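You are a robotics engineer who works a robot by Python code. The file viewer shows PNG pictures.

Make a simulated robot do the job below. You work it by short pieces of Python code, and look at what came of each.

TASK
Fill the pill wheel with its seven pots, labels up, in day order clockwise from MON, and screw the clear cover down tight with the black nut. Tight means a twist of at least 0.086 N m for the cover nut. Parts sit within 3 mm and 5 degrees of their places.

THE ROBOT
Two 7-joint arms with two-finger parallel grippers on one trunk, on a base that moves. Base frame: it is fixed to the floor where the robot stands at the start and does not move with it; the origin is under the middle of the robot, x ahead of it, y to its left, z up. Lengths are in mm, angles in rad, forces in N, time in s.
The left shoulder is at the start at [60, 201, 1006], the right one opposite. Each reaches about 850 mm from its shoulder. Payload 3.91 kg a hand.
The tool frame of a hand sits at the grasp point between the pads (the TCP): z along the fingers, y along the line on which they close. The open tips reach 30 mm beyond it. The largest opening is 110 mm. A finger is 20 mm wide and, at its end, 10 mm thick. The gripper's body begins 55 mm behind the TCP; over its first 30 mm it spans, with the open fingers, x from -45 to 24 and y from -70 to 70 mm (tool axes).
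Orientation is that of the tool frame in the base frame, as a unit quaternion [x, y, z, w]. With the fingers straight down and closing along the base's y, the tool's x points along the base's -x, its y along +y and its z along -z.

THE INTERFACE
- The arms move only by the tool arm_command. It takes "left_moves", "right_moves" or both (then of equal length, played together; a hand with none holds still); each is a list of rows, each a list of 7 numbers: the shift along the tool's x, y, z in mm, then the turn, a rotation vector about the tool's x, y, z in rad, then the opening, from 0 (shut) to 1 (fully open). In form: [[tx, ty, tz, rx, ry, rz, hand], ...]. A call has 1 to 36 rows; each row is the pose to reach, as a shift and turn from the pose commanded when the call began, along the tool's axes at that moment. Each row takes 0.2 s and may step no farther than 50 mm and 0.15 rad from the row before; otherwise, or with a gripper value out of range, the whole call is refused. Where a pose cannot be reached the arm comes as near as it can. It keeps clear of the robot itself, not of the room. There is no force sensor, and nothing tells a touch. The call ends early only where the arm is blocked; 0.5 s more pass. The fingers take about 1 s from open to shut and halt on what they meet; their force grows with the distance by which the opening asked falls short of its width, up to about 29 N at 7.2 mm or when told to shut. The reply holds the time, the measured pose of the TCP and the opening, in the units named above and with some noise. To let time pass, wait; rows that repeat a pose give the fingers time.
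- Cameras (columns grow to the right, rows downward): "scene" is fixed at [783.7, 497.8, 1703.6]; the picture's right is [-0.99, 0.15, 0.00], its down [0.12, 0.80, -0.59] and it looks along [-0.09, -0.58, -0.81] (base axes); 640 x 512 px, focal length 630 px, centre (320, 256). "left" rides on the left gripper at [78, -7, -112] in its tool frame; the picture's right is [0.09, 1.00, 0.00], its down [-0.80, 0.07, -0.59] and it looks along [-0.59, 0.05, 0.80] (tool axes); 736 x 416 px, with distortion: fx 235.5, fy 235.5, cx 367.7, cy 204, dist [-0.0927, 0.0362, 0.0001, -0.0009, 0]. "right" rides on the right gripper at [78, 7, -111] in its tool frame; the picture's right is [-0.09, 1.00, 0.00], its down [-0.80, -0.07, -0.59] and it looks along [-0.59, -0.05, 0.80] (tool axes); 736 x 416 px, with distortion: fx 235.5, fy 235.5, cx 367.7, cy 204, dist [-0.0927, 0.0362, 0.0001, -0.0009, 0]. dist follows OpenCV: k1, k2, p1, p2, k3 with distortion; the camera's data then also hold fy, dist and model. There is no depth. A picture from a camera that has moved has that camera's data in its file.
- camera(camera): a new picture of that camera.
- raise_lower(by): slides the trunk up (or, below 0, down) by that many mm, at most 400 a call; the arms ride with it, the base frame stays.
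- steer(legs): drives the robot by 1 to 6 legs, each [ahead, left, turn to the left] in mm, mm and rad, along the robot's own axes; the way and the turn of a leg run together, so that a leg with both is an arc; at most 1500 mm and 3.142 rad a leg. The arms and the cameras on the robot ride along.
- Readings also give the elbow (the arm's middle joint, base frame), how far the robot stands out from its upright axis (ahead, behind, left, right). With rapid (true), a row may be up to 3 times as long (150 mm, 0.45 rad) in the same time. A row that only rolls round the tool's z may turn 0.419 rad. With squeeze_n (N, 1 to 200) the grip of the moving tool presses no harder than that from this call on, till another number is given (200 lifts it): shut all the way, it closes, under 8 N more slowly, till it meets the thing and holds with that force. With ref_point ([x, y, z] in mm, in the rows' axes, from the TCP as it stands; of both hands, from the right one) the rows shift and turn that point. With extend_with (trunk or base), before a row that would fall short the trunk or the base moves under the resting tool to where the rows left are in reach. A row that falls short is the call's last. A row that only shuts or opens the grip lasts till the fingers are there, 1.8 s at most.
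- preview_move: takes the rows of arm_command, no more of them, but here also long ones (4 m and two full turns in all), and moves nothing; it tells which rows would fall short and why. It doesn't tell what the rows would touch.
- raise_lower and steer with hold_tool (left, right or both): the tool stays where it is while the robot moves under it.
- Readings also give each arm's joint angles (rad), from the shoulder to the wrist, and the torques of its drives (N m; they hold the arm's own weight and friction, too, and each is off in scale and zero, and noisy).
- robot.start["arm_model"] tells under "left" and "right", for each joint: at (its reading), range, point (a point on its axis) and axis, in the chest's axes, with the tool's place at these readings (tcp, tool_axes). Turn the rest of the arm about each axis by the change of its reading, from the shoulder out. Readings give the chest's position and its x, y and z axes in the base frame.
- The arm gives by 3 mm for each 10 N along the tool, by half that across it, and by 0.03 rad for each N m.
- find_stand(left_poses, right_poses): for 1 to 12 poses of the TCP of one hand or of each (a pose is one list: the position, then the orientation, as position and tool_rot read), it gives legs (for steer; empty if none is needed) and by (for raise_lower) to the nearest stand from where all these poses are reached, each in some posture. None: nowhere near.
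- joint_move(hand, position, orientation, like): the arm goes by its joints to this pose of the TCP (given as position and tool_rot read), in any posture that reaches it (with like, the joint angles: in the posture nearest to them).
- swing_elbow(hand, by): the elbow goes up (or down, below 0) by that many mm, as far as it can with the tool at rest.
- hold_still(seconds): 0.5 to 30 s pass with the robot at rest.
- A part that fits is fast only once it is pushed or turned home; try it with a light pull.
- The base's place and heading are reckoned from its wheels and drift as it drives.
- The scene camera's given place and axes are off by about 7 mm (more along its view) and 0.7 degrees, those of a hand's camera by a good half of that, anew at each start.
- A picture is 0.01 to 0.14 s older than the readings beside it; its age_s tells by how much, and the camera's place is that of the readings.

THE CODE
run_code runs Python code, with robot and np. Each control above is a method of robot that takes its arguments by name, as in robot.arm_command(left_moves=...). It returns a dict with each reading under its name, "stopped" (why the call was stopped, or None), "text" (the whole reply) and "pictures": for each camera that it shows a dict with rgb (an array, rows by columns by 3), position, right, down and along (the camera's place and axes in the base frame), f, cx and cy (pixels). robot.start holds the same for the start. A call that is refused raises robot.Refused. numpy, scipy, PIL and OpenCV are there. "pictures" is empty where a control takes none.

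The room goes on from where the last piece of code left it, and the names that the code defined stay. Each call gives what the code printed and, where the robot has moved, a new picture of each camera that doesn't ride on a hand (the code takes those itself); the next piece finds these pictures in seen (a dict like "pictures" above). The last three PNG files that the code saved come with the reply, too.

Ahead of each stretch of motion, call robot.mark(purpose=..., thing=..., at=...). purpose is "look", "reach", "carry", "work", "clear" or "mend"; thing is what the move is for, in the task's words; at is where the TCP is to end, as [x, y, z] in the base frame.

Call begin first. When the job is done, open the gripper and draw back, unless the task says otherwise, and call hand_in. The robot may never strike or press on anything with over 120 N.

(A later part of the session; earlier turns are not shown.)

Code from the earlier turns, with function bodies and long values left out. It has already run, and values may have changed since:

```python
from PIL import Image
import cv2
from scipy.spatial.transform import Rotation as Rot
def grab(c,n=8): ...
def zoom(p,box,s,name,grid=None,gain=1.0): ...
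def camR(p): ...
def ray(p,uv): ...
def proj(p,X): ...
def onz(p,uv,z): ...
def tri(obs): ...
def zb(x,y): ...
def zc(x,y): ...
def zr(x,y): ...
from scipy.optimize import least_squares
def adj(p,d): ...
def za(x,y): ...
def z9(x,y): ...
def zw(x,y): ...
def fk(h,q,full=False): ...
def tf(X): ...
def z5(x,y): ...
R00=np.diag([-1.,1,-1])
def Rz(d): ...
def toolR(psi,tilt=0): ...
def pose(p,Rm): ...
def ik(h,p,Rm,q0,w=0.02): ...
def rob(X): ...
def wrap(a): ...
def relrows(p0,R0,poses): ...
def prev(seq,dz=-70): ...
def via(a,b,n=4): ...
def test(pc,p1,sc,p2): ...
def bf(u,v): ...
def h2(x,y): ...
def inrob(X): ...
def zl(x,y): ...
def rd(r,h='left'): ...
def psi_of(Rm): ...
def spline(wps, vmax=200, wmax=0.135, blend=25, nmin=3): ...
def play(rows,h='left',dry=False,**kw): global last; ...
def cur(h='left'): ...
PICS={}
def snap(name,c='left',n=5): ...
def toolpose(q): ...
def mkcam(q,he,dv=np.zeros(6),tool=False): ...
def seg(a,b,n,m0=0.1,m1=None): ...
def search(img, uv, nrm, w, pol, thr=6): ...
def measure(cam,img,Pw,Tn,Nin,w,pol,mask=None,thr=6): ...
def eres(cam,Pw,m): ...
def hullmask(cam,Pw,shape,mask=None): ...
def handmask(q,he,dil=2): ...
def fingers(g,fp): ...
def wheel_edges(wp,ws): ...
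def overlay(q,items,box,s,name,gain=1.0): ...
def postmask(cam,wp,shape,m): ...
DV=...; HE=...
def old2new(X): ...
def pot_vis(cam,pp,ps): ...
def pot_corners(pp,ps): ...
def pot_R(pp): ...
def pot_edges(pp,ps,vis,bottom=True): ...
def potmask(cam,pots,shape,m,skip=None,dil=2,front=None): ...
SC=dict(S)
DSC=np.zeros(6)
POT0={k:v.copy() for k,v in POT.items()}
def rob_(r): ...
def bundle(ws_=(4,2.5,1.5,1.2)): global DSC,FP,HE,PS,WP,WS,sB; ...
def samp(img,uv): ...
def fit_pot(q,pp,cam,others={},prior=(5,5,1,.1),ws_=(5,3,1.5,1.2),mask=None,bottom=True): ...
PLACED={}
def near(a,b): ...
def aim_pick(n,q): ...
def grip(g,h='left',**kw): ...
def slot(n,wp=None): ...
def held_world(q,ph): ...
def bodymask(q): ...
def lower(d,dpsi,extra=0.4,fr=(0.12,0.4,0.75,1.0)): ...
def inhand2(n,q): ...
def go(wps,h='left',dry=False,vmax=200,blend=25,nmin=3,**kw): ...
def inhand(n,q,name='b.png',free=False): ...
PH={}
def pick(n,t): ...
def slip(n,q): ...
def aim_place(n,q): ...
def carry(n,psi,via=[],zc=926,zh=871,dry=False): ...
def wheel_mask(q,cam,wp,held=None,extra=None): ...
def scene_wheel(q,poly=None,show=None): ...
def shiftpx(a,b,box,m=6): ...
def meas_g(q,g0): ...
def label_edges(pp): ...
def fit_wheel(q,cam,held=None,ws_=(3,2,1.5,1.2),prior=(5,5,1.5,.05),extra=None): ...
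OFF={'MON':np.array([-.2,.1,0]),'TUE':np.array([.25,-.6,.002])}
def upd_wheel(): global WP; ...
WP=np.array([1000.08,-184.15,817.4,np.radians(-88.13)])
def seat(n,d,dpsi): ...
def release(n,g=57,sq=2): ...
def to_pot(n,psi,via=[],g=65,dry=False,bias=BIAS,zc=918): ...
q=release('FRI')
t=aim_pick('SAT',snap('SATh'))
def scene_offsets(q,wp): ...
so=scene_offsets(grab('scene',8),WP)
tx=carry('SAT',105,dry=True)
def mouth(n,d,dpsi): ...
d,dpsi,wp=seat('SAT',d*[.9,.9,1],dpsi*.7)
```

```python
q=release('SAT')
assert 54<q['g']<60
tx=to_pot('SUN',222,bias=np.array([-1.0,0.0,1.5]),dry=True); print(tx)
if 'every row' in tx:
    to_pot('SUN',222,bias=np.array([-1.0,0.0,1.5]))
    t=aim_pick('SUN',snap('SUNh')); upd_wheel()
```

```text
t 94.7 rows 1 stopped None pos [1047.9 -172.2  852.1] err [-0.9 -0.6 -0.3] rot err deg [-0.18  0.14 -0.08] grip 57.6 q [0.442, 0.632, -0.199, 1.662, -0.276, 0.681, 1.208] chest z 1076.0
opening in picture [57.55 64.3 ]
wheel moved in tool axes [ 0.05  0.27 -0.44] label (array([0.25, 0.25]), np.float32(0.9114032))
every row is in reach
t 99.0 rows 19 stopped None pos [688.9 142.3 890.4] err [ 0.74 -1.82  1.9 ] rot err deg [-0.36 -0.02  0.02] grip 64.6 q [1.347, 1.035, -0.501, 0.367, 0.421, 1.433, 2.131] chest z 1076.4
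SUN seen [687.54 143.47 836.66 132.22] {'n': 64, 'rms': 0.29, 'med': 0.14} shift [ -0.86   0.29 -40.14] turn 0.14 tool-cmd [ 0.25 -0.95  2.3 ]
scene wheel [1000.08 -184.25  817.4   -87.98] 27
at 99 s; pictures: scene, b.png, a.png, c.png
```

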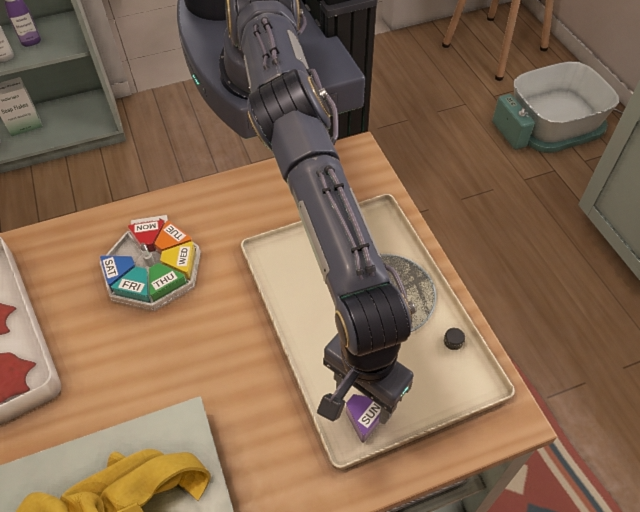

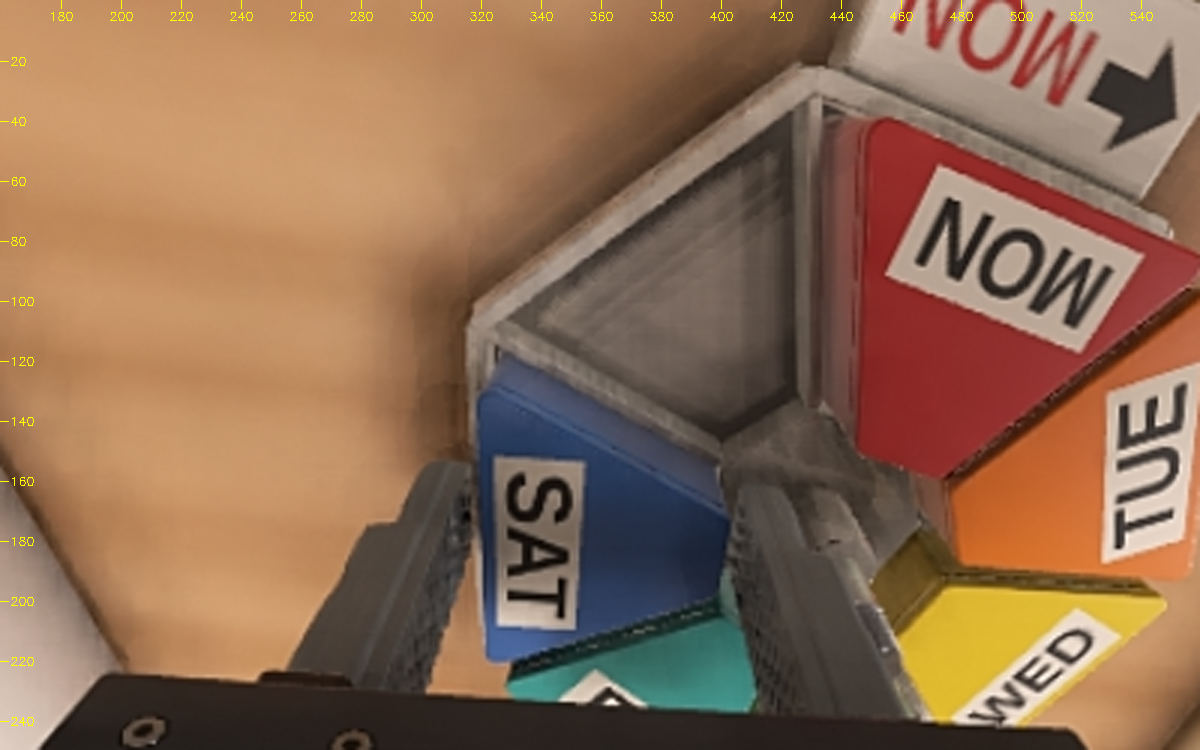

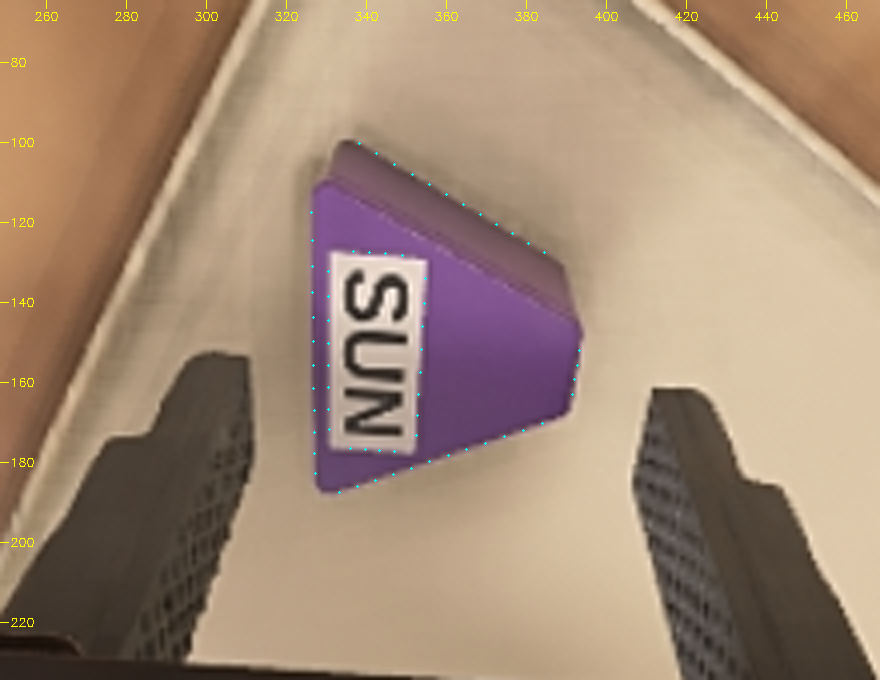

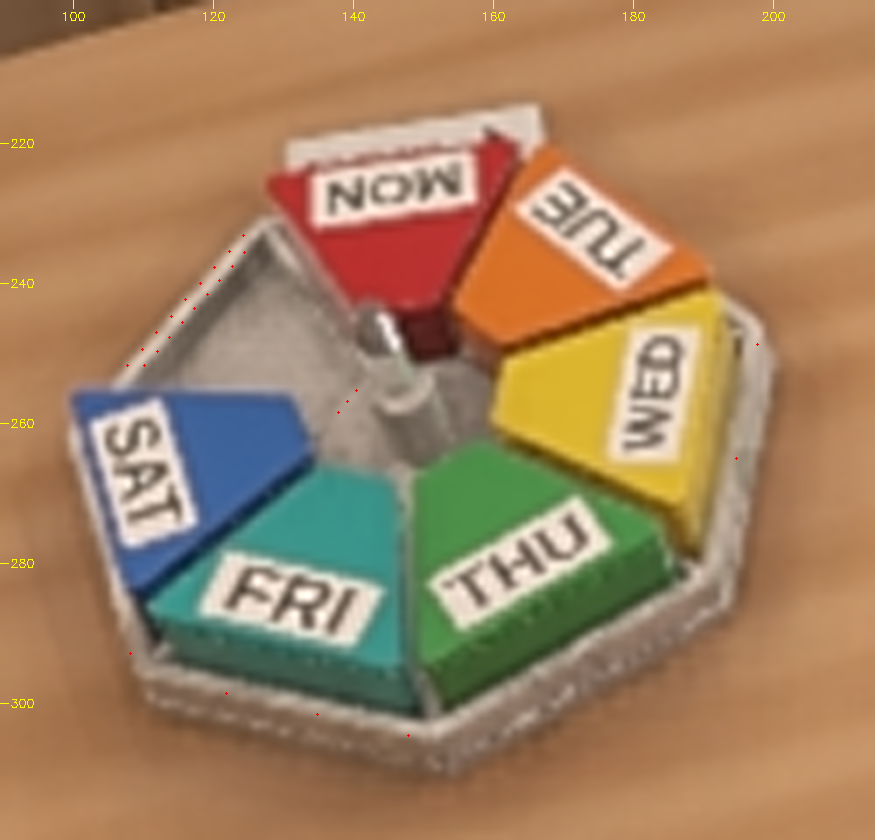

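```python
WP=np.array([999.95,-184.4,817.4,np.radians(-88.19)])
so=scene_offsets(grab('scene',8),WP); print({k:(v*[1,1,57.3]).round(2).tolist() for k,v in so.items()}); OFF['SAT']=so['SAT']
BW=np.array([-0.8,-0.6,0.8])
t[1]+=0.8
pick('SUN',t); tx=carry('SUN',53,dry=True,zc=929); print(tx)
if 'every row' in tx:
    carry('SUN',53,zc=929); d,dpsi,wp=aim_place('SUN',snap('SUNs'))
```

```text
{'MON': [-0.58, 0.02, -0.09], 'TUE': [0.39, -1.11, 0.04], 'WED': [0.5, -0.39, 0.23], 'THU': [0.34, 0.48, -0.66], 'FRI': [-0.44, 0.43, -0.14], 'SAT': [-0.24, -0.53, -0.29]}
t 100.1 rows 4 stopped None pos [685.9 144.9 850.1] err [-1.39 -0.31  1.74] rot err deg [-0.26  0.02 -0.22] grip 64.6 q [1.361, 1.108, -0.492, 0.34, 0.424, 1.381, 2.135] chest z 1076.4
SUN in hand [  1.07   1.26 -13.66 -89.82  -0.11  -0.  ] {'n': 64, 'rms': 0.32, 'med': 0.17}
t 101.5 rows 1 stopped None pos [686.  145.9 850.7] err [-1.29  0.69  2.34] rot err deg [-0.08  0.21  0.24] grip 50.2 q [1.36, 1.11, -0.494, 0.337, 0.424, 1.382, 2.145] chest z 1076.4
SUN in hand [  1.13  -0.14 -13.73 -89.8   -0.05  -0.01] {'n': 54, 'rms': 0.31, 'med': 0.14}
every row is in reach
t 107.9 rows 27 stopped None pos [1039.7 -214.   871.9] err [-0.32  0.55  1.97] rot err deg [0.15 0.21 0.25] grip 50.1 q [0.471, 0.532, -0.061, 1.812, -0.454, 0.668, 0.529] chest z 1076.1
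label moved px [0. 0.] 0.9790298
wheel [1000.28 -183.82  817.82  -87.98] {'n': 14, 'rms': 0.16, 'sd': [0.14, 0.15, 0.26, 0.14], 'off': {'MON': [-0.4, 0.1, -0.1], 'TUE': [0.2, -0.5, -0.0], 'WED': [0.3, 0.0, 0.1], 'THU': [0.5, 0.9, -0.4], 'SAT': [-0.2, -0.5, -0.3]}} 
  shift [  0.79  -0.52 -17.66] turn -0.16 tool-cmd [-0.98  0.57  1.11]
at 108 s; pictures: scene, b.png
```

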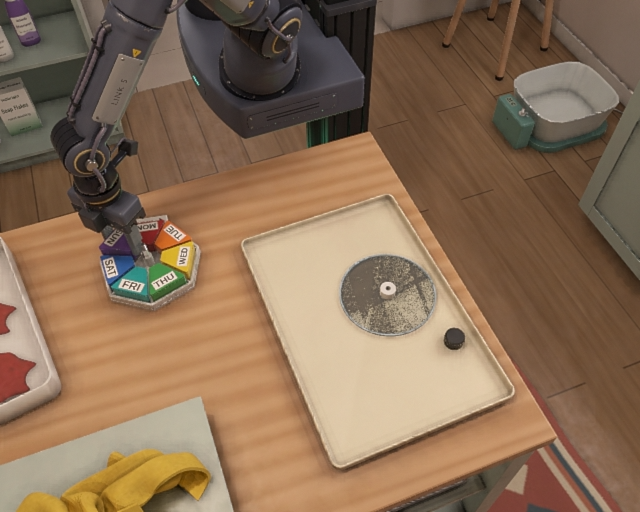

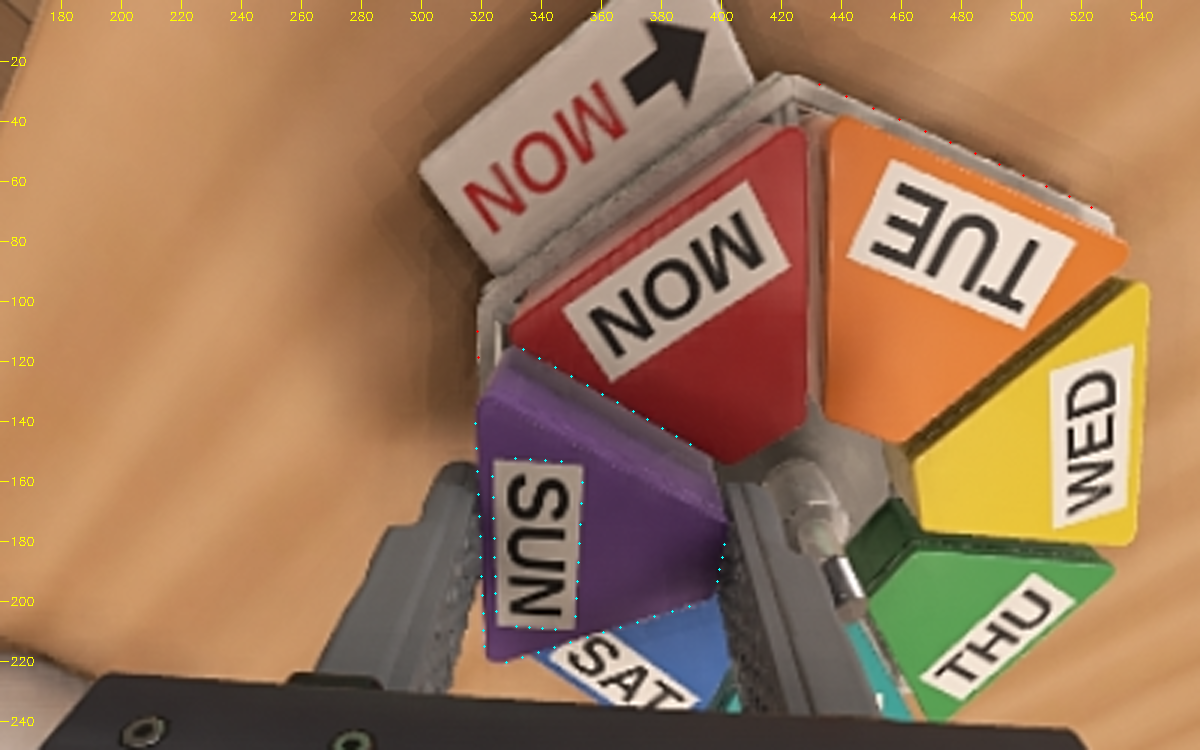

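```python
d,dpsi,wp=seat('SUN',d*[.9,.9,1],dpsi*.7)
```

```text
t 108.6 rows 2 stopped None pos [1040.5 -214.8  868.1] err [-0.23  0.21  1.52] rot err deg [0.15 0.2  0.36] grip 50.1 q [0.469, 0.543, -0.063, 1.812, -0.456, 0.66, 0.536] chest z 1076.1
label moved px [0. 0.] 0.97990876
wheel [1000.53 -183.85  817.41  -87.99] {'n': 13, 'rms': 0.15, 'sd': [0.15, 0.16, 0.26, 0.14], 'off': {'MON': [-0.3, -0.0, -0.1], 'TUE': [0.3, -0.6, -0.1], 'WED': [0.3, -0.0, 0.2], 'THU': [0.5, 0.9, -0.4]}} 
  shift [ -0.37  -0.28 -14.56] turn -0.19 tool-cmd [-0.28  0.73  0.96]
t 109.7 rows 4 stopped None pos [1039.7 -215.5  856.3] err [-0.66 -0.21  4.29] rot err deg [ 0.1   0.05 -0.05] grip 50.1 q [0.478, 0.572, -0.068, 1.813, -0.463, 0.623, 0.529] chest z 1075.8
label moved px [0. 0.] 0.98002553
wheel [1000.33 -183.95  818.57  -88.04] {'n': 14, 'rms': 0.15, 'sd': [0.12, 0.14, 0.24, 0.12], 'off': {'MON': [-0.3, 0.1, -0.0], 'TUE': [0.3, -0.6, -0.0], 'WED': [0.3, -0.1, 0.1], 'THU': [0.4, 0.9, -0.4]}} 
  shift [ 0.36  0.03 -1.18] turn 0.26 tool-cmd [-1.03  0.6   3.29]
at 110 s; pictures: scene, b.png
```

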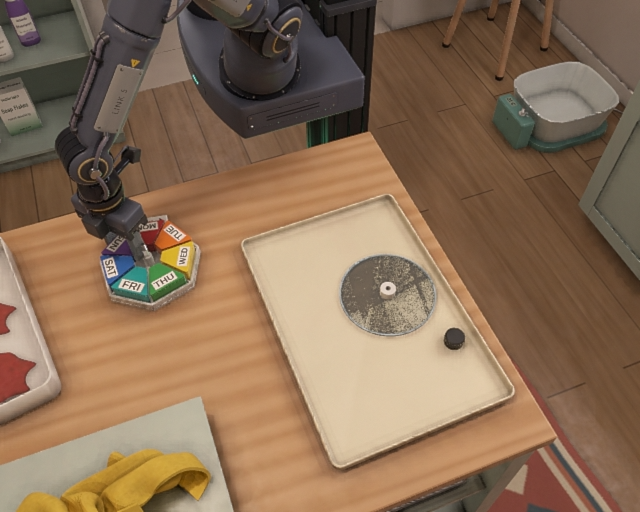

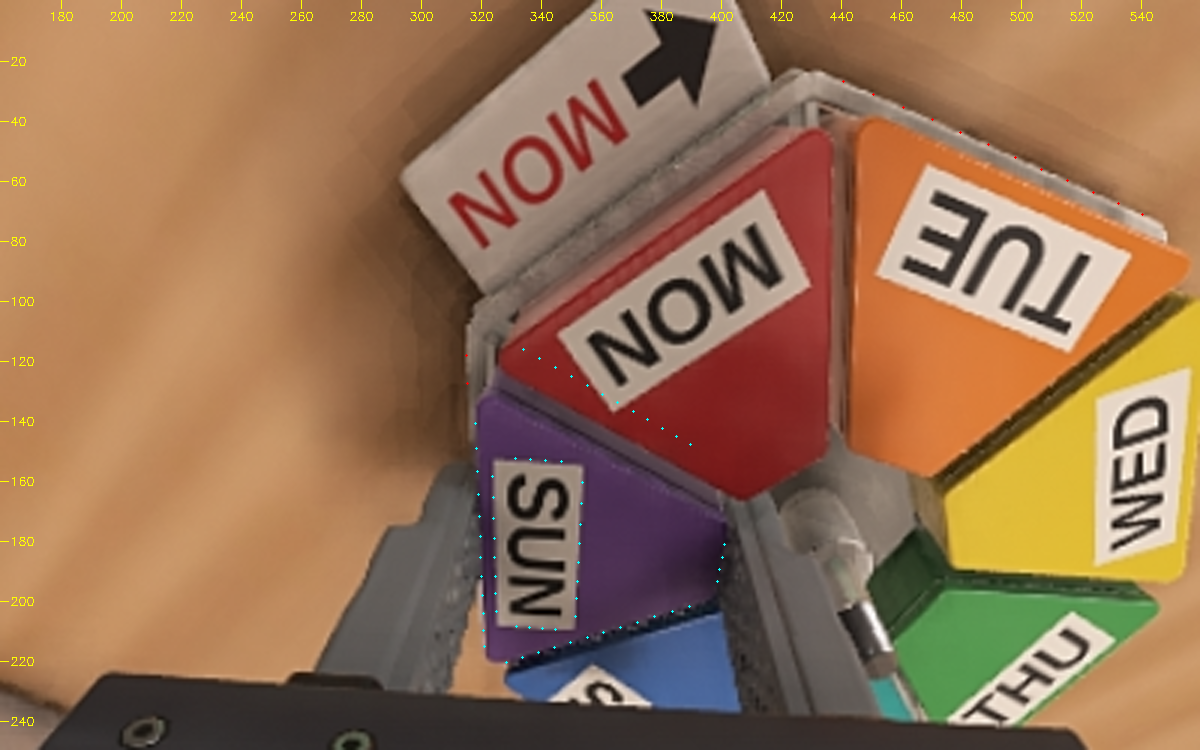

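```python
q=release('SUN')
cov0=np.r_[old2new([595.3,-65.5])-[3,0],820]; nut0=np.r_[old2new([508.5,39])-[4,-1],818]
def cam_of(k):
    return adj(SC,DSC) if k=='scene' else mkcam(PICS[k],HE,DV.get(k,np.zeros(6)))
def tiles(X,half,name,keys=None,s=6,draw=None):
    T=[]
    for k in (keys or PICS):
        q=SC if k=='scene' else PICS[k]
        if k in('L0','L1'): continue
        c=cam_of(k); cc=(X-c['position'])@camR(c)
        if cc[2]<30 or np.abs(cc[:2]/cc[2]).max()>1.8: continue
        u=proj(c,X)[0].astype(int)
        if not(half<u[0]<q['rgb'].shape[1]-half and half<u[1]<(225 if k!='scene' else 480)): continue
        im=overlay(q,draw(c) if draw else [],(u[0]-half,u[1]-half,u[0]+half,u[1]+half),s,name,1.1); im=np.array(Image.open(name)); cv2.putText(im,k,(60,im.shape[0]-10),0,.7,(255,255,255),2); T.append(im)
    n=min(len(T),12); T=T[:n]; cols=4
    while len(T)%cols: T.append(np.zeros_like(T[0]))
    Image.fromarray(np.vstack([np.hstack(T[i:i+cols]) for i in range(0,len(T),cols)])).save(name)
tiles(cov0,32,'a.png',[k for k in PICS if k[-1] in 'hd']+['scene']); tiles(nut0,32,'b.png',[k for k in PICS if k[-1] in 'hd']+['scene'])
```

```text
t 111.1 rows 1 stopped None pos [1039.2 -215.8  852.4] err [-1.16 -0.51  0.39] rot err deg [-0.05  0.1  -0.05] grip 57.7 q [0.48, 0.576, -0.068, 1.813, -0.461, 0.623, 0.529] chest z 1075.3
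opening in picture [57.9 64.4]
wheel moved in tool axes [-0.27  0.73 -1.89] label (array([0.62, 2.12]), np.float32(0.94818276))
at 111 s; pictures: scene, a.png, b.png
```

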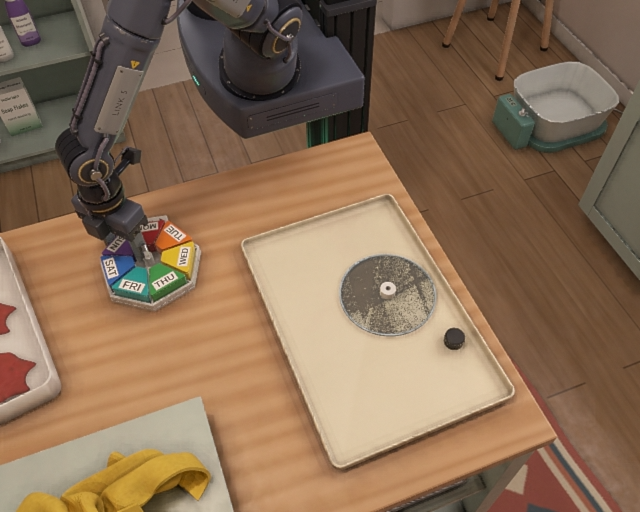

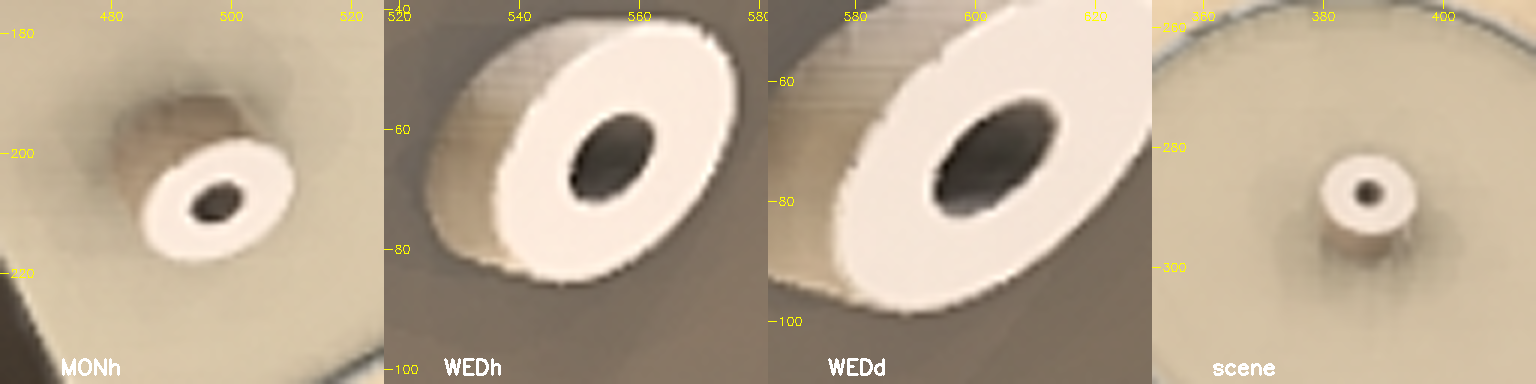

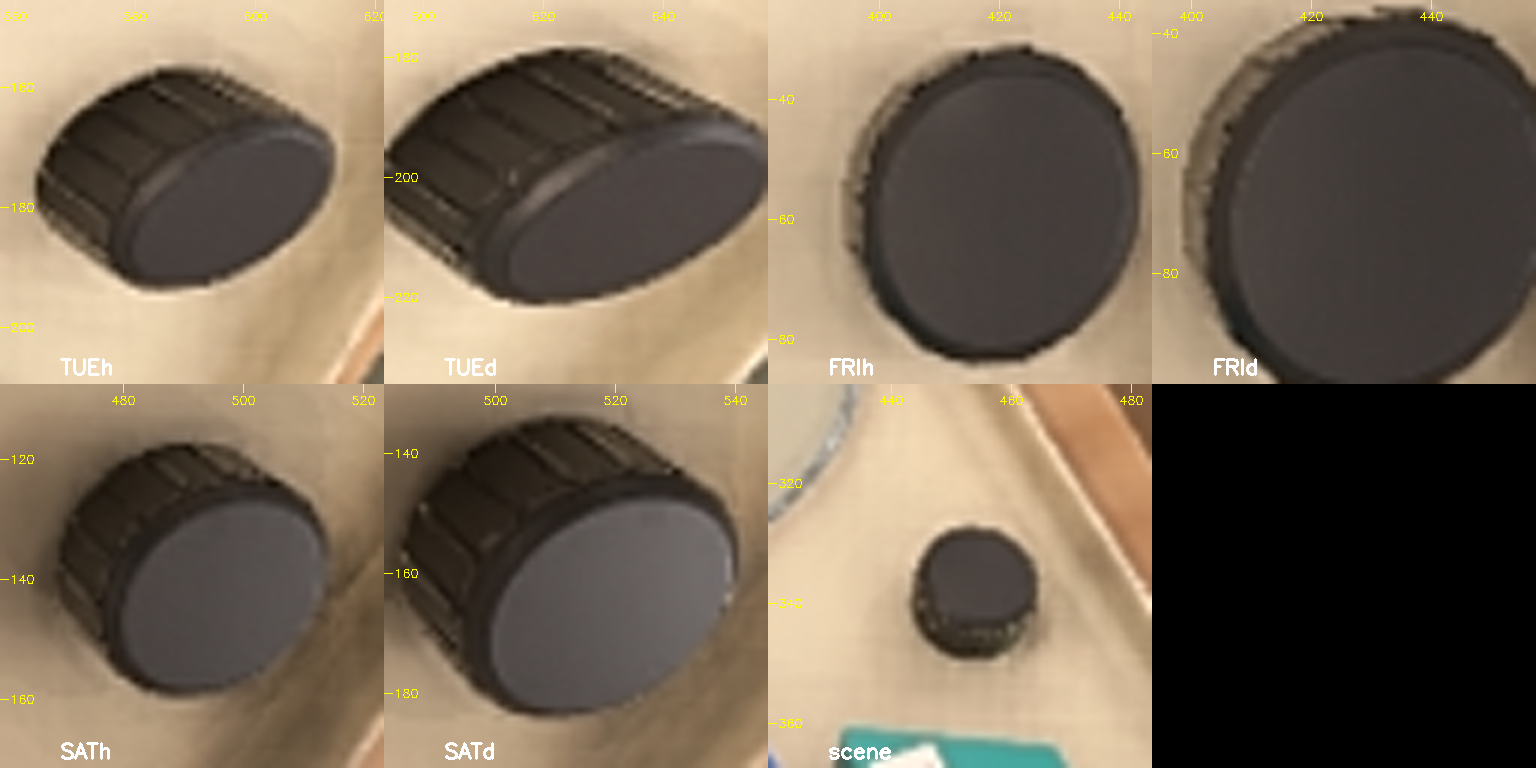

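```python
for k in ['TUEh','TUEd','WEDh','WEDd','THUh','THUd','FRIh','FRId','SATh','SATd']:
    n=k[:3]; q=PICS[k]; pp,info,vis=fit_pot(q,POT0[n],mkcam(q,HE),ws_=(3,1.5,1.2)); DV[k]=np.r_[(POT0[n][:3]-pp[:3])*0.6,0,0,0]
def circ(c,r,n=36,Rm=np.eye(3)):
    a=np.arange(n)*2*np.pi/n; e=np.stack([np.cos(a),np.sin(a),0*a],1)@Rm.T; return np.array(c)+r*e,np.stack([-np.sin(a),np.cos(a),0*a],1)@Rm.T,e
def meas_c(k_or,c,r,w,pol,side=0,n=36,cam=None,mask=None,thr=6):
    q=(SC if k_or=='scene' else PICS[k_or]) if isinstance(k_or,str) else k_or; cam=cam or cam_of(k_or); P_,T_,E_=circ(c,r,n)
    if mask is None and 'tp' in q: mask=handmask(q,HE,1)
    m=measure(cam,q['rgb'],P_,T_,E_,w,pol,mask,thr); w_=cam['position']-P_; f=np.sum(w_*E_,1)/np.linalg.norm(w_,axis=1)
    if side: m['ok']&=(f*side>0.1)
    return m
CV=np.array([cov0[0],cov0[1],820,13,4.7,805.5]); CV[:3]=tri([(cam_of('MONh'),(497.3,208.3)),(cam_of('WEDh'),(555.4,64.7)),(cam_of('scene'),(387.1,287.3))])[0]; print(CV)
ks=['MONh','WEDh','WEDd','scene']; G=np.ones(3)/3
for w in(3,1.5,1.2):
    it=[(k,j,meas_c(k,[CV[0],CV[1],CV[zi]],CV[ri],w,pol,side)) for k in ks for j,(ri,zi,pol,side) in enumerate([(3,2,-G,0),(4,2,G,0),(3,5,None,1)])]
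    def f(v): return rob_(np.concatenate([eres(cam_of(k),circ([v[0],v[1],v[[2,2,5][j]]],v[[3,4,3][j]])[0],m) for k,j,m in it])/.5)
    s_=least_squares(f,CV); CV=s_.x
print('cover hub',CV,s_.cost,len(s_.fun))
NU=np.array([*nut0[:2],16.3,802.5,818.,14.6,820.]); NU[:2]=onz(cam_of('SATh'),(496,143.5),820)[:2]
kn=['TUEh','TUEd','FRIh','FRId','SATh','SATd','scene']
for w in(3,2,1.5):
    it=[(k,j,meas_c(k,[NU[0],NU[1],NU[zi]],NU[ri],w if j<2 else 1.5,pol,side,thr=th_)) for k in kn for j,(ri,zi,pol,side,th_) in enumerate([(2,3,G,1,15),(2,4,G,-1,15),(5,6,-G,1,4)])]
    def f(v): return rob_(np.concatenate([eres(cam_of(k),circ([v[0],v[1],v[[3,4,6][j]]],v[[2,2,5][j]])[0],m) for k,j,m in it])/.5)
    s_=least_squares(f,NU); NU=s_.x
print('nut',NU,s_.cost,len(s_.fun))
tiles(CV[:3],36,'a.png',ks,s=5,draw=lambda c:[(proj(c,circ([CV[0],CV[1],z],r)[0]),(255,0,0)) for r,z in((CV[3],CV[2]),(CV[4],CV[2]),(CV[3],CV[5]))])
tiles(np.r_[NU[:2],812],38,'b.png',kn,s=5,draw=lambda c:[(proj(c,circ([NU[0],NU[1],z],r)[0]),(255,0,0)) for r,z in((NU[2],NU[3]),(NU[2],NU[4]),(NU[5],NU[6]))])
q=PICS['MONd'];c=cam_of('MONd')
overlay(q,[(proj(c,circ([CV[0],CV[1],z],r,120)[0]),col) for r,z,col in((82,802.5,(255,0,0)),(80,805.5,(0,0,255)))],(420,110,660,250),6,'c.png')
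```

```text
[603.27 -64.8  820.32  13.     4.7  805.5 ]
cover hub [603.17 -64.47 819.97  12.88   4.41 805.67] 55.980543794078166 329
nut [517.02  42.55  15.81 802.53 820.44  13.04 819.31] 90.54692799625231 274
at 111 s; pictures: a.png, b.png, c.png
```

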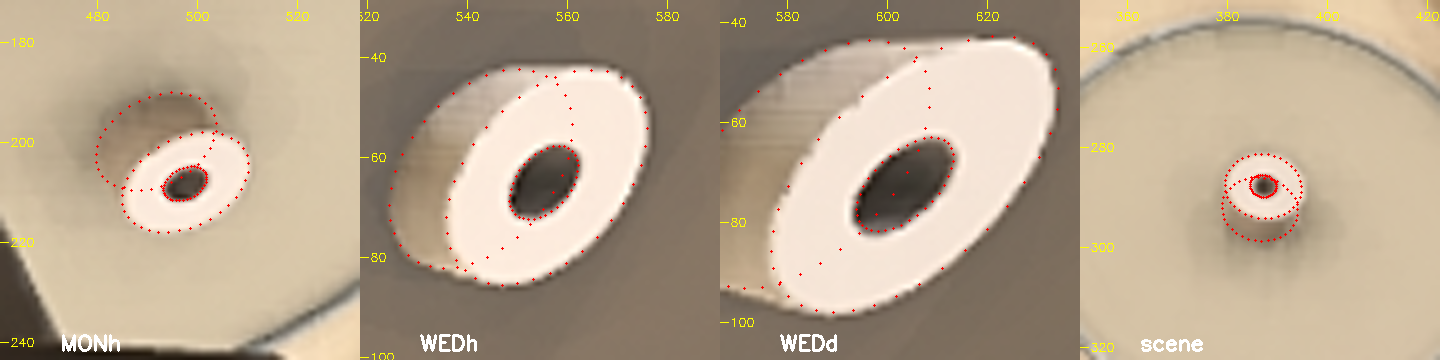

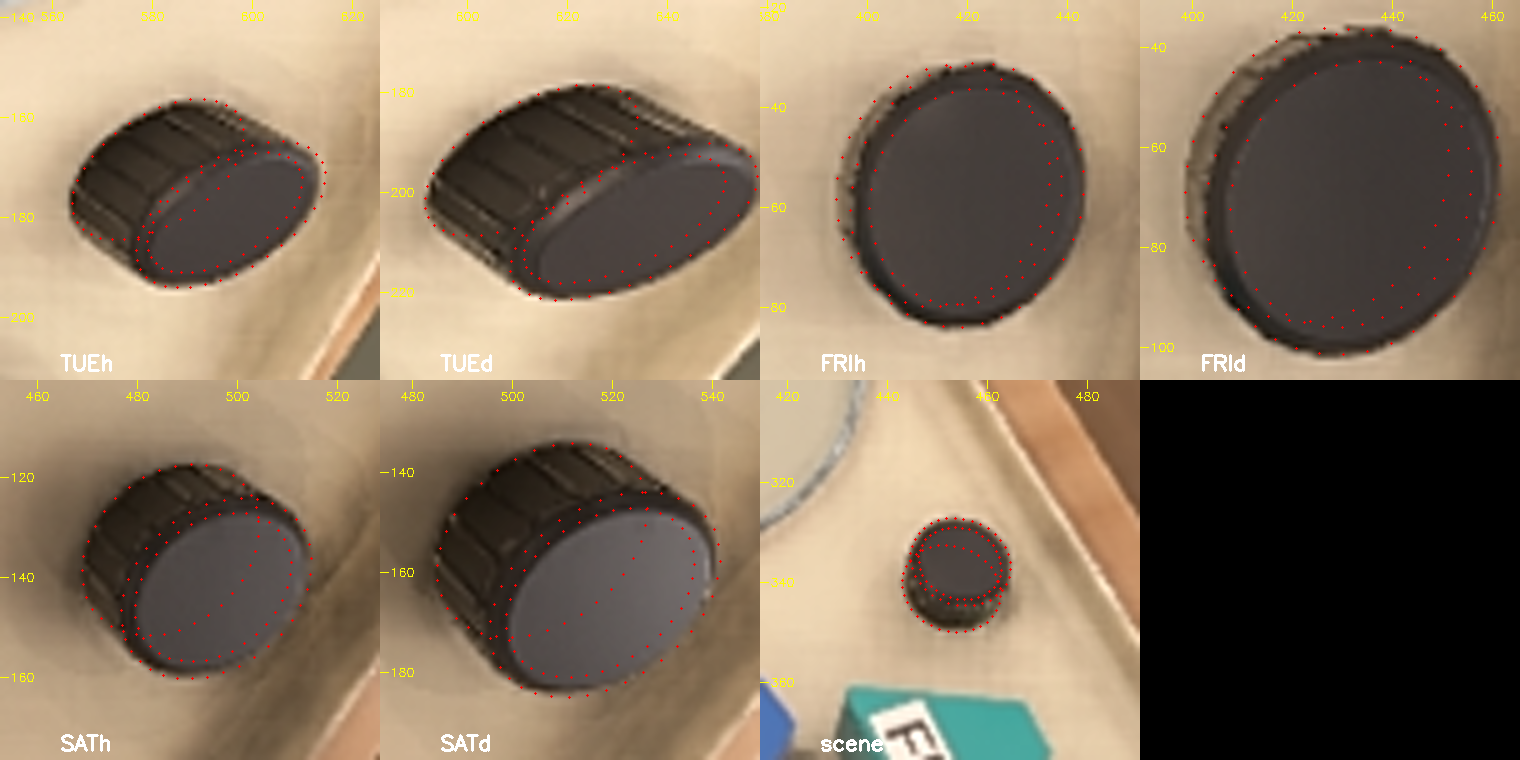

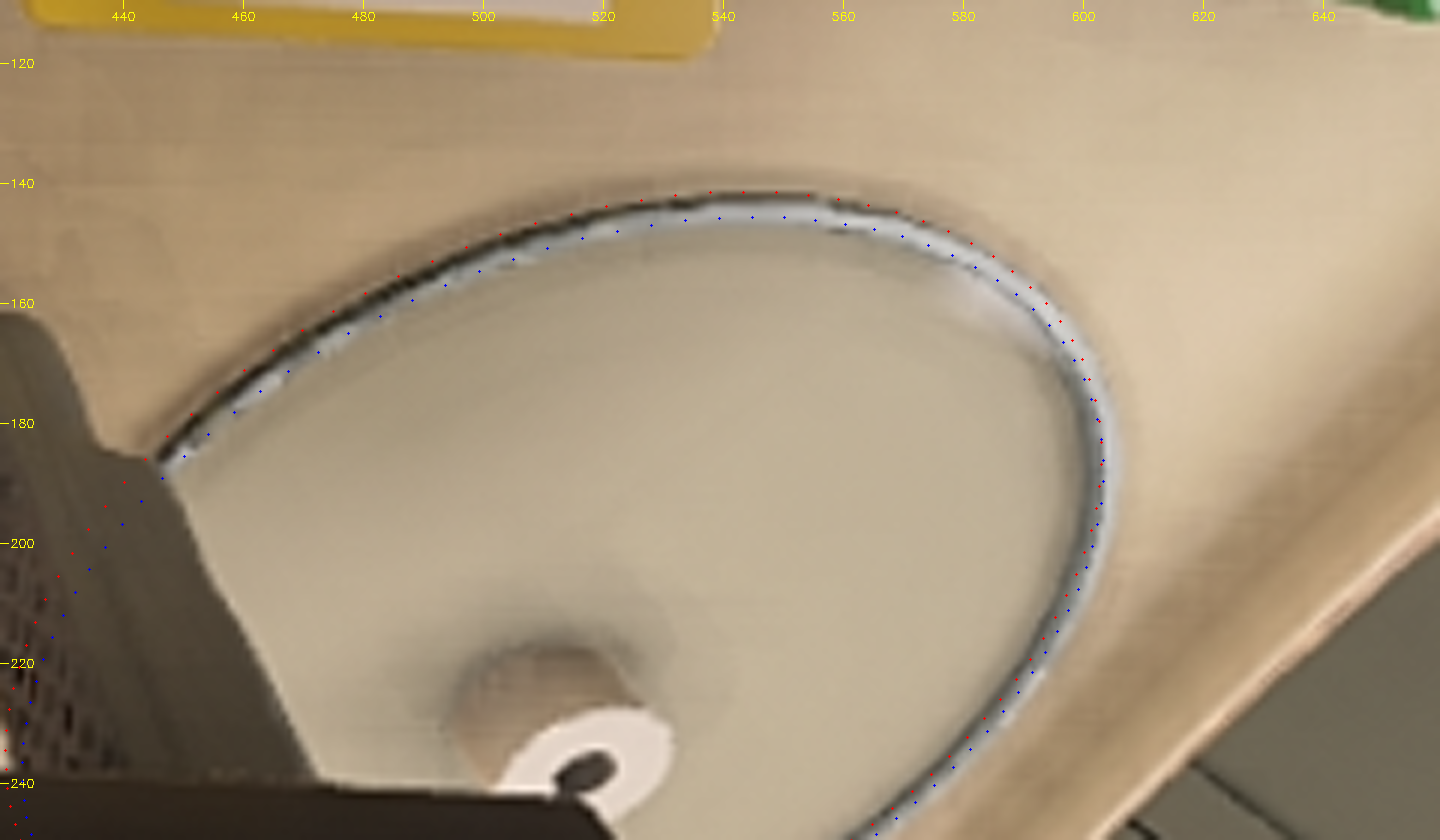

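```python
WPn=WP.copy(); PL=dict(PLACED); WV={}
for k,pl,w0 in [('MONs',[],[996.86,-185.83,-87.11]),('MONs2',[],[996.86,-185.83,-87.11]),('MONs3',[],[996.86,-185.83,-87.11]),('TUEs3',['MON'],[996.86,-185.83,-87.11]),('WEDs',['MON','TUE'],[998.1,-184.1,-87.42]),('WEDs2',['MON','TUE'],[998.1,-184.1,-87.42]),('WEDs3',['MON','TUE'],[998.1,-184.1,-87.42]),('a1',[],[996.86,-185.83,-87.11])]:
    WP=np.array([w0[0],w0[1],817.4,np.radians(w0[2])]); PLACED={n:PL[n] for n in pl}; q=PICS[k]; n=k[:3]
    held=None if k=='a1' else held_world(q,PH[n] if n in PH else np.array([.5,0,-14,np.radians(-90),0,0]))
    WV[k]=fit_wheel(q,mkcam(q,HE),held)[0]
WP=WPn; PLACED=PL
def stud_tiles(r,zt,zm,name):
    T=[]
    for k,w in WV.items():
        q=PICS[k];c=mkcam(q,HE); u=proj(c,w[:3]+[0,0,40])[0].astype(int)
        overlay(q,[(proj(c,circ(w[:3]+[0,0,z],rr,28)[0]),col) for rr,z,col in((r,zt,(255,0,0)),(r,zm,(0,200,255)),(7.5,23.2,(0,200,0)))],(u[0]-21,u[1]-28,u[0]+21,u[1]+24),9,name,1.2); T.append(np.array(Image.open(name)))
    Image.fromarray(np.vstack([np.hstack(T[:4]),np.hstack(T[4:])])).save(name)
stud_tiles(4,51,38,'a.png')
```

```text
at 111 s; pictures: a.png
```

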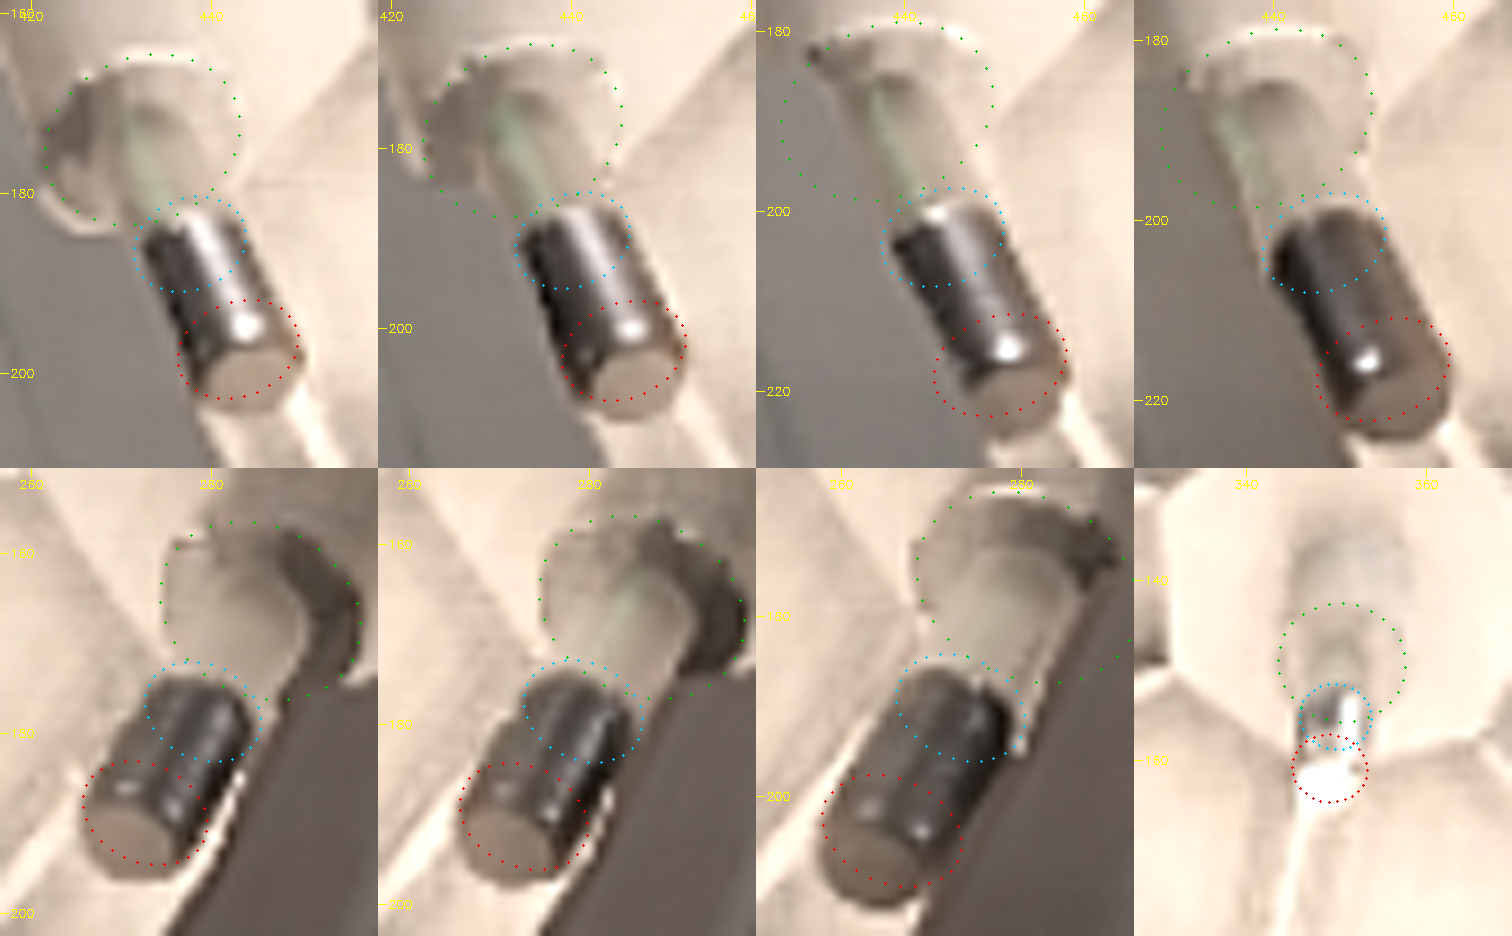

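```python
stud_tiles(3.0,54.5,39.5,'c.png')
c=cur(); T=np.r_[CV[:2],880]-[-1.3,0.5,1.5]
robot.mark(purpose='reach',thing='clear cover',at=[float(CV[0]),float(CV[1]),838.])
a=np.array([c[0],c[1],928,c[3],c[4]]); b=np.array([*T,110,44]); m=a+(b-a)*.75; m[2]=918; m[4]=44
go([list(a),list(m),list(b)],blend=[19,60],squeeze_n=22)
def level_cam(q):
    c=mkcam(q,HE,tool=True); c2=dict(c)
    for k in('position','right','down','along'): c2[k]=R00@c[k]
    return c2
def fit_hub(q,cam,x0,zprior=2.,rim=True,ws_=(4,2,1.5,1.2),tilt=False,name='a.png'):
    # x: centre of hub top (3), tilt (2)
    v0=np.r_[x0[:3],0,0]; v=v0.copy(); pr_=np.array([5,5,zprior]+([.03,.03] if tilt else [1e-4,1e-4])); mask=handmask(q,HE,0); bm=bodymask(q)
    def parts(v):
        Rm=Rot.from_rotvec([v[3],v[4],0]).as_matrix(); n=Rm[:,2]
        return [circ(v[:3],CV[3],36,Rm),circ(v[:3],CV[4],20,Rm),circ(v[:3]-n*14.4,CV[3],36,Rm)]
    for w in ws_:
        ms=[]
        for j,(P_,T_,E_) in enumerate(parts(v)):
            m=measure(cam,q['rgb'],P_,T_,E_,w,[-G,G,None][j],bm if j<2 else mask,6)
            if j==2: w_=cam['position']-P_; m['ok']&=np.sum(w_*E_,1)/np.linalg.norm(w_,axis=1)>0.15
            ms.append(m)
        s=least_squares(lambda v:np.r_[rob_(np.concatenate([eres(cam,p[0],m) for p,m in zip(parts(v),ms)])/max(.4,w/4)),(v-v0)/pr_],v,x_scale=pr_); v=s.x
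    e=np.concatenate([eres(cam,p[0],m) for p,m in zip(parts(v),ms)]); u=proj(cam,v[:3])[0].astype(int)
    if name: overlay(q,[(proj(cam,p[0]),(255,0,0)) for p in parts(v)],(u[0]-70,max(0,u[1]-55),u[0]+70,u[1]+45),7,name)
    return v,dict(n=len(e),rms=round(float(np.sqrt(np.mean(e**2))),2))
q=snap('COVh'); v,info=fit_hub(q,mkcam(q,HE),CV,zprior=.5); print(v,info,q['T'][0])
zoom(q,(160,0,560,250),3,'b.png',20)
```

```text
t 115.2 rows 16 stopped None pos [603.7 -67.4 879.4] err [-0.77 -2.43  0.9 ] rot err deg [ 0.36  0.31 -0.05] grip 44.0 q [1.463, 0.452, -0.304, 1.614, 0.262, 0.754, -0.176] chest z 1074.9
[603.33 -65.72 819.95   0.    -0.  ] {'n': 61, 'rms': 0.28} [604.12 -66.64 878.66]
at 115 s; pictures: scene, c.png, a.png, b.png
```

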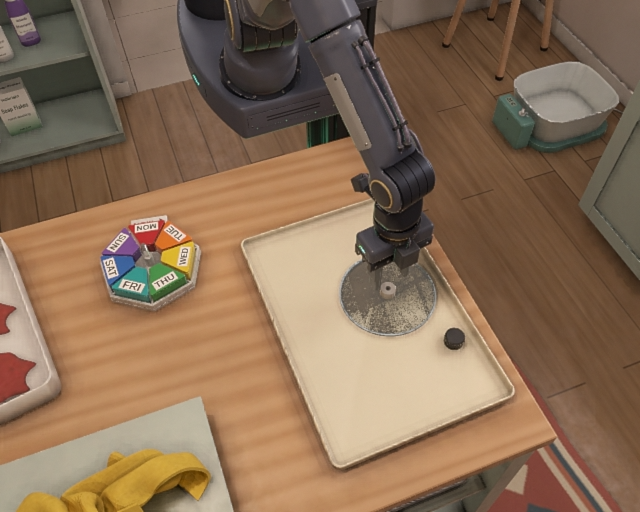

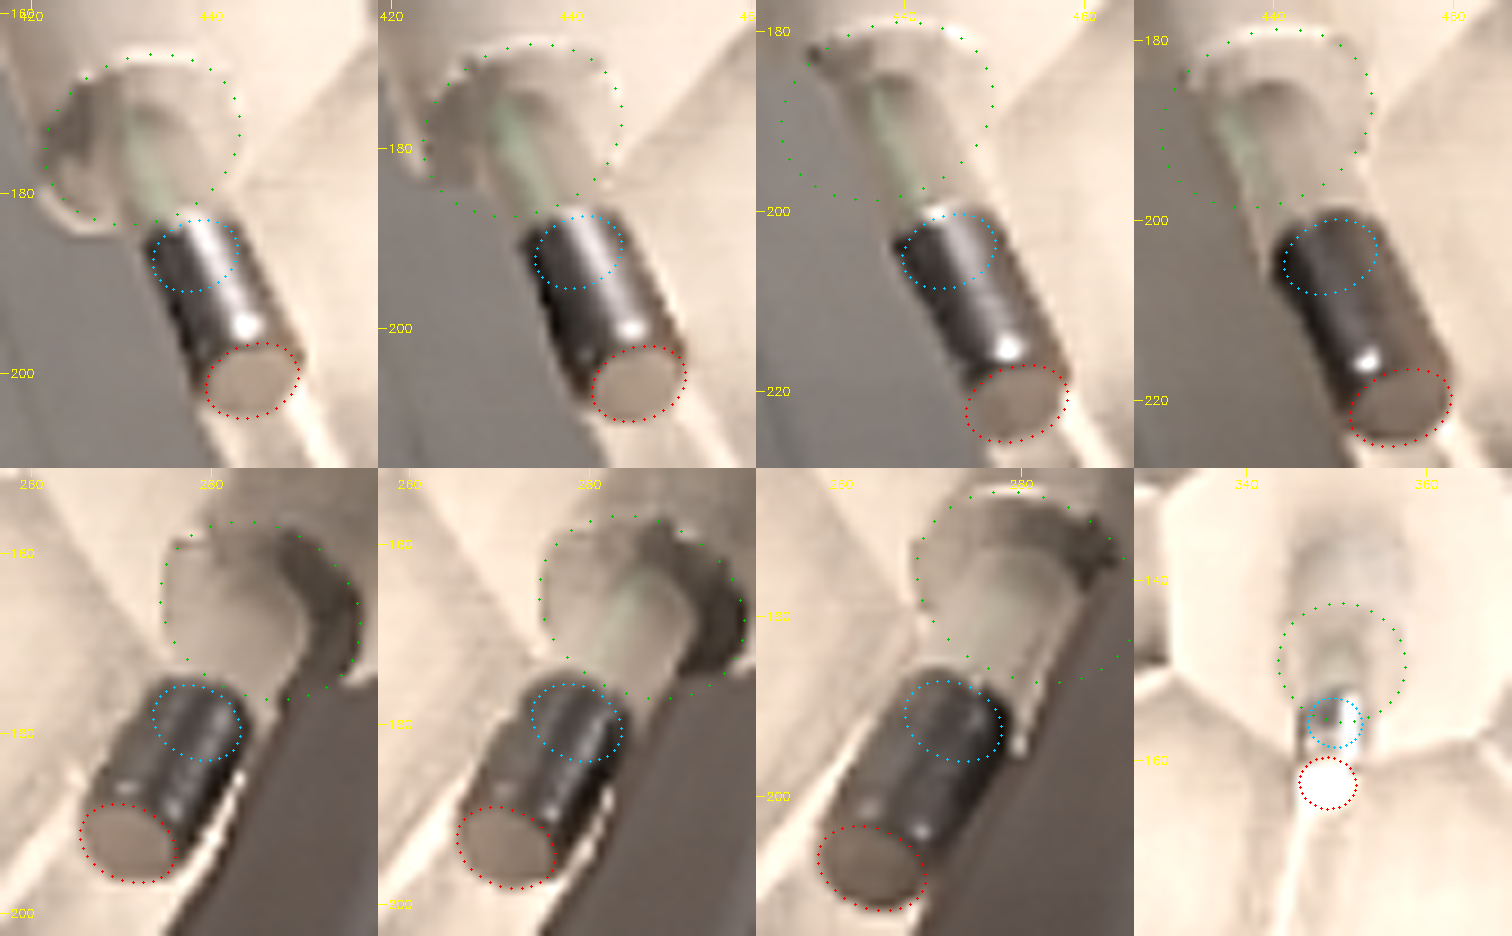

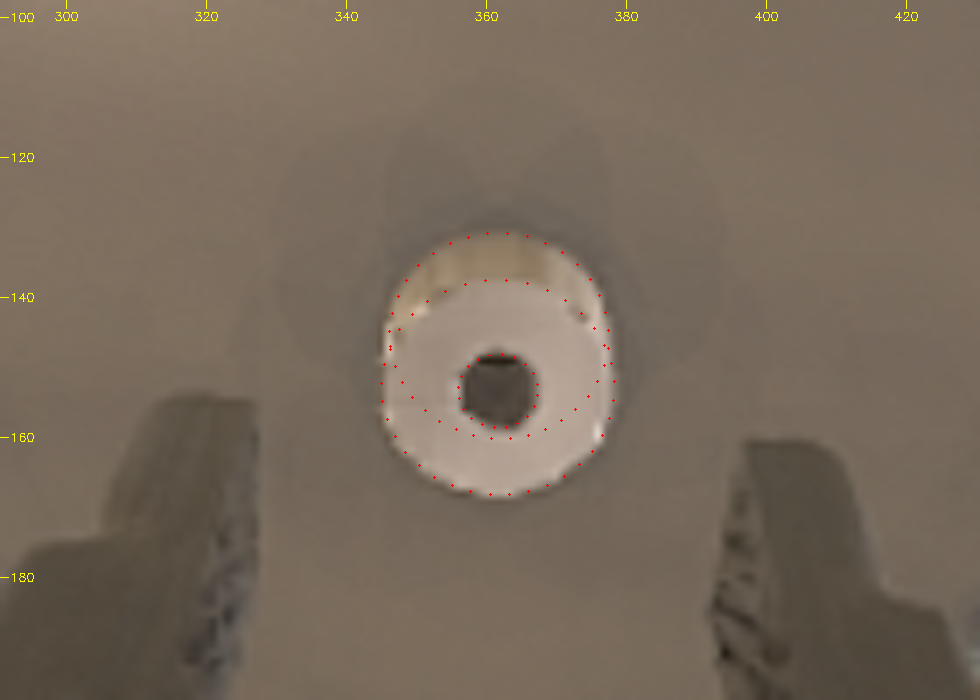

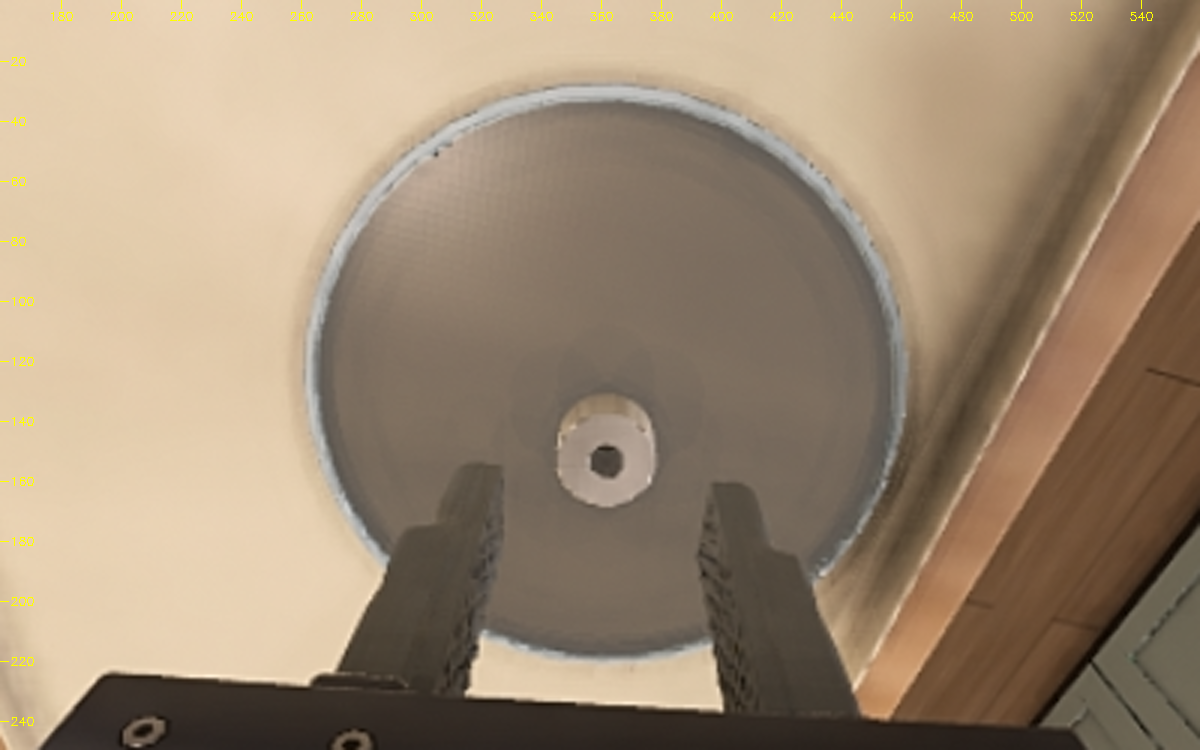

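```python
c=cur(); d=np.r_[v[:2],v[2]+17.8]-q['T'][0]; t=[*(np.array(c[:3])+d),110]
go([[t[0],t[1],t[2]+22,110,44],[*t,44]],vmax=80,blend=10,nmin=4)
q=snap('COVd'); hv,info=fit_hub(q,level_cam(q),[0,0,-18],zprior=3); print(hv,info)
RIM=np.array([82,80.])
def fit_rim(q,cam,hv,name='b.png'):
    pass
zoom(q,(160,0,560,250),3,'b.png',20)
```

```text
t 116.4 rows 4 stopped None pos [603.1 -64.6 839.1] err [-0.58 -0.56  1.51] rot err deg [0.04 0.25 0.04] grip 44.0 q [1.484, 0.546, -0.279, 1.602, 0.298, 0.677, -0.201] chest z 1075.0
[  0.01  -0.27 -18.66   0.    -0.  ] {'n': 45, 'rms': 0.46}
at 116 s; pictures: scene, a.png, b.png
```

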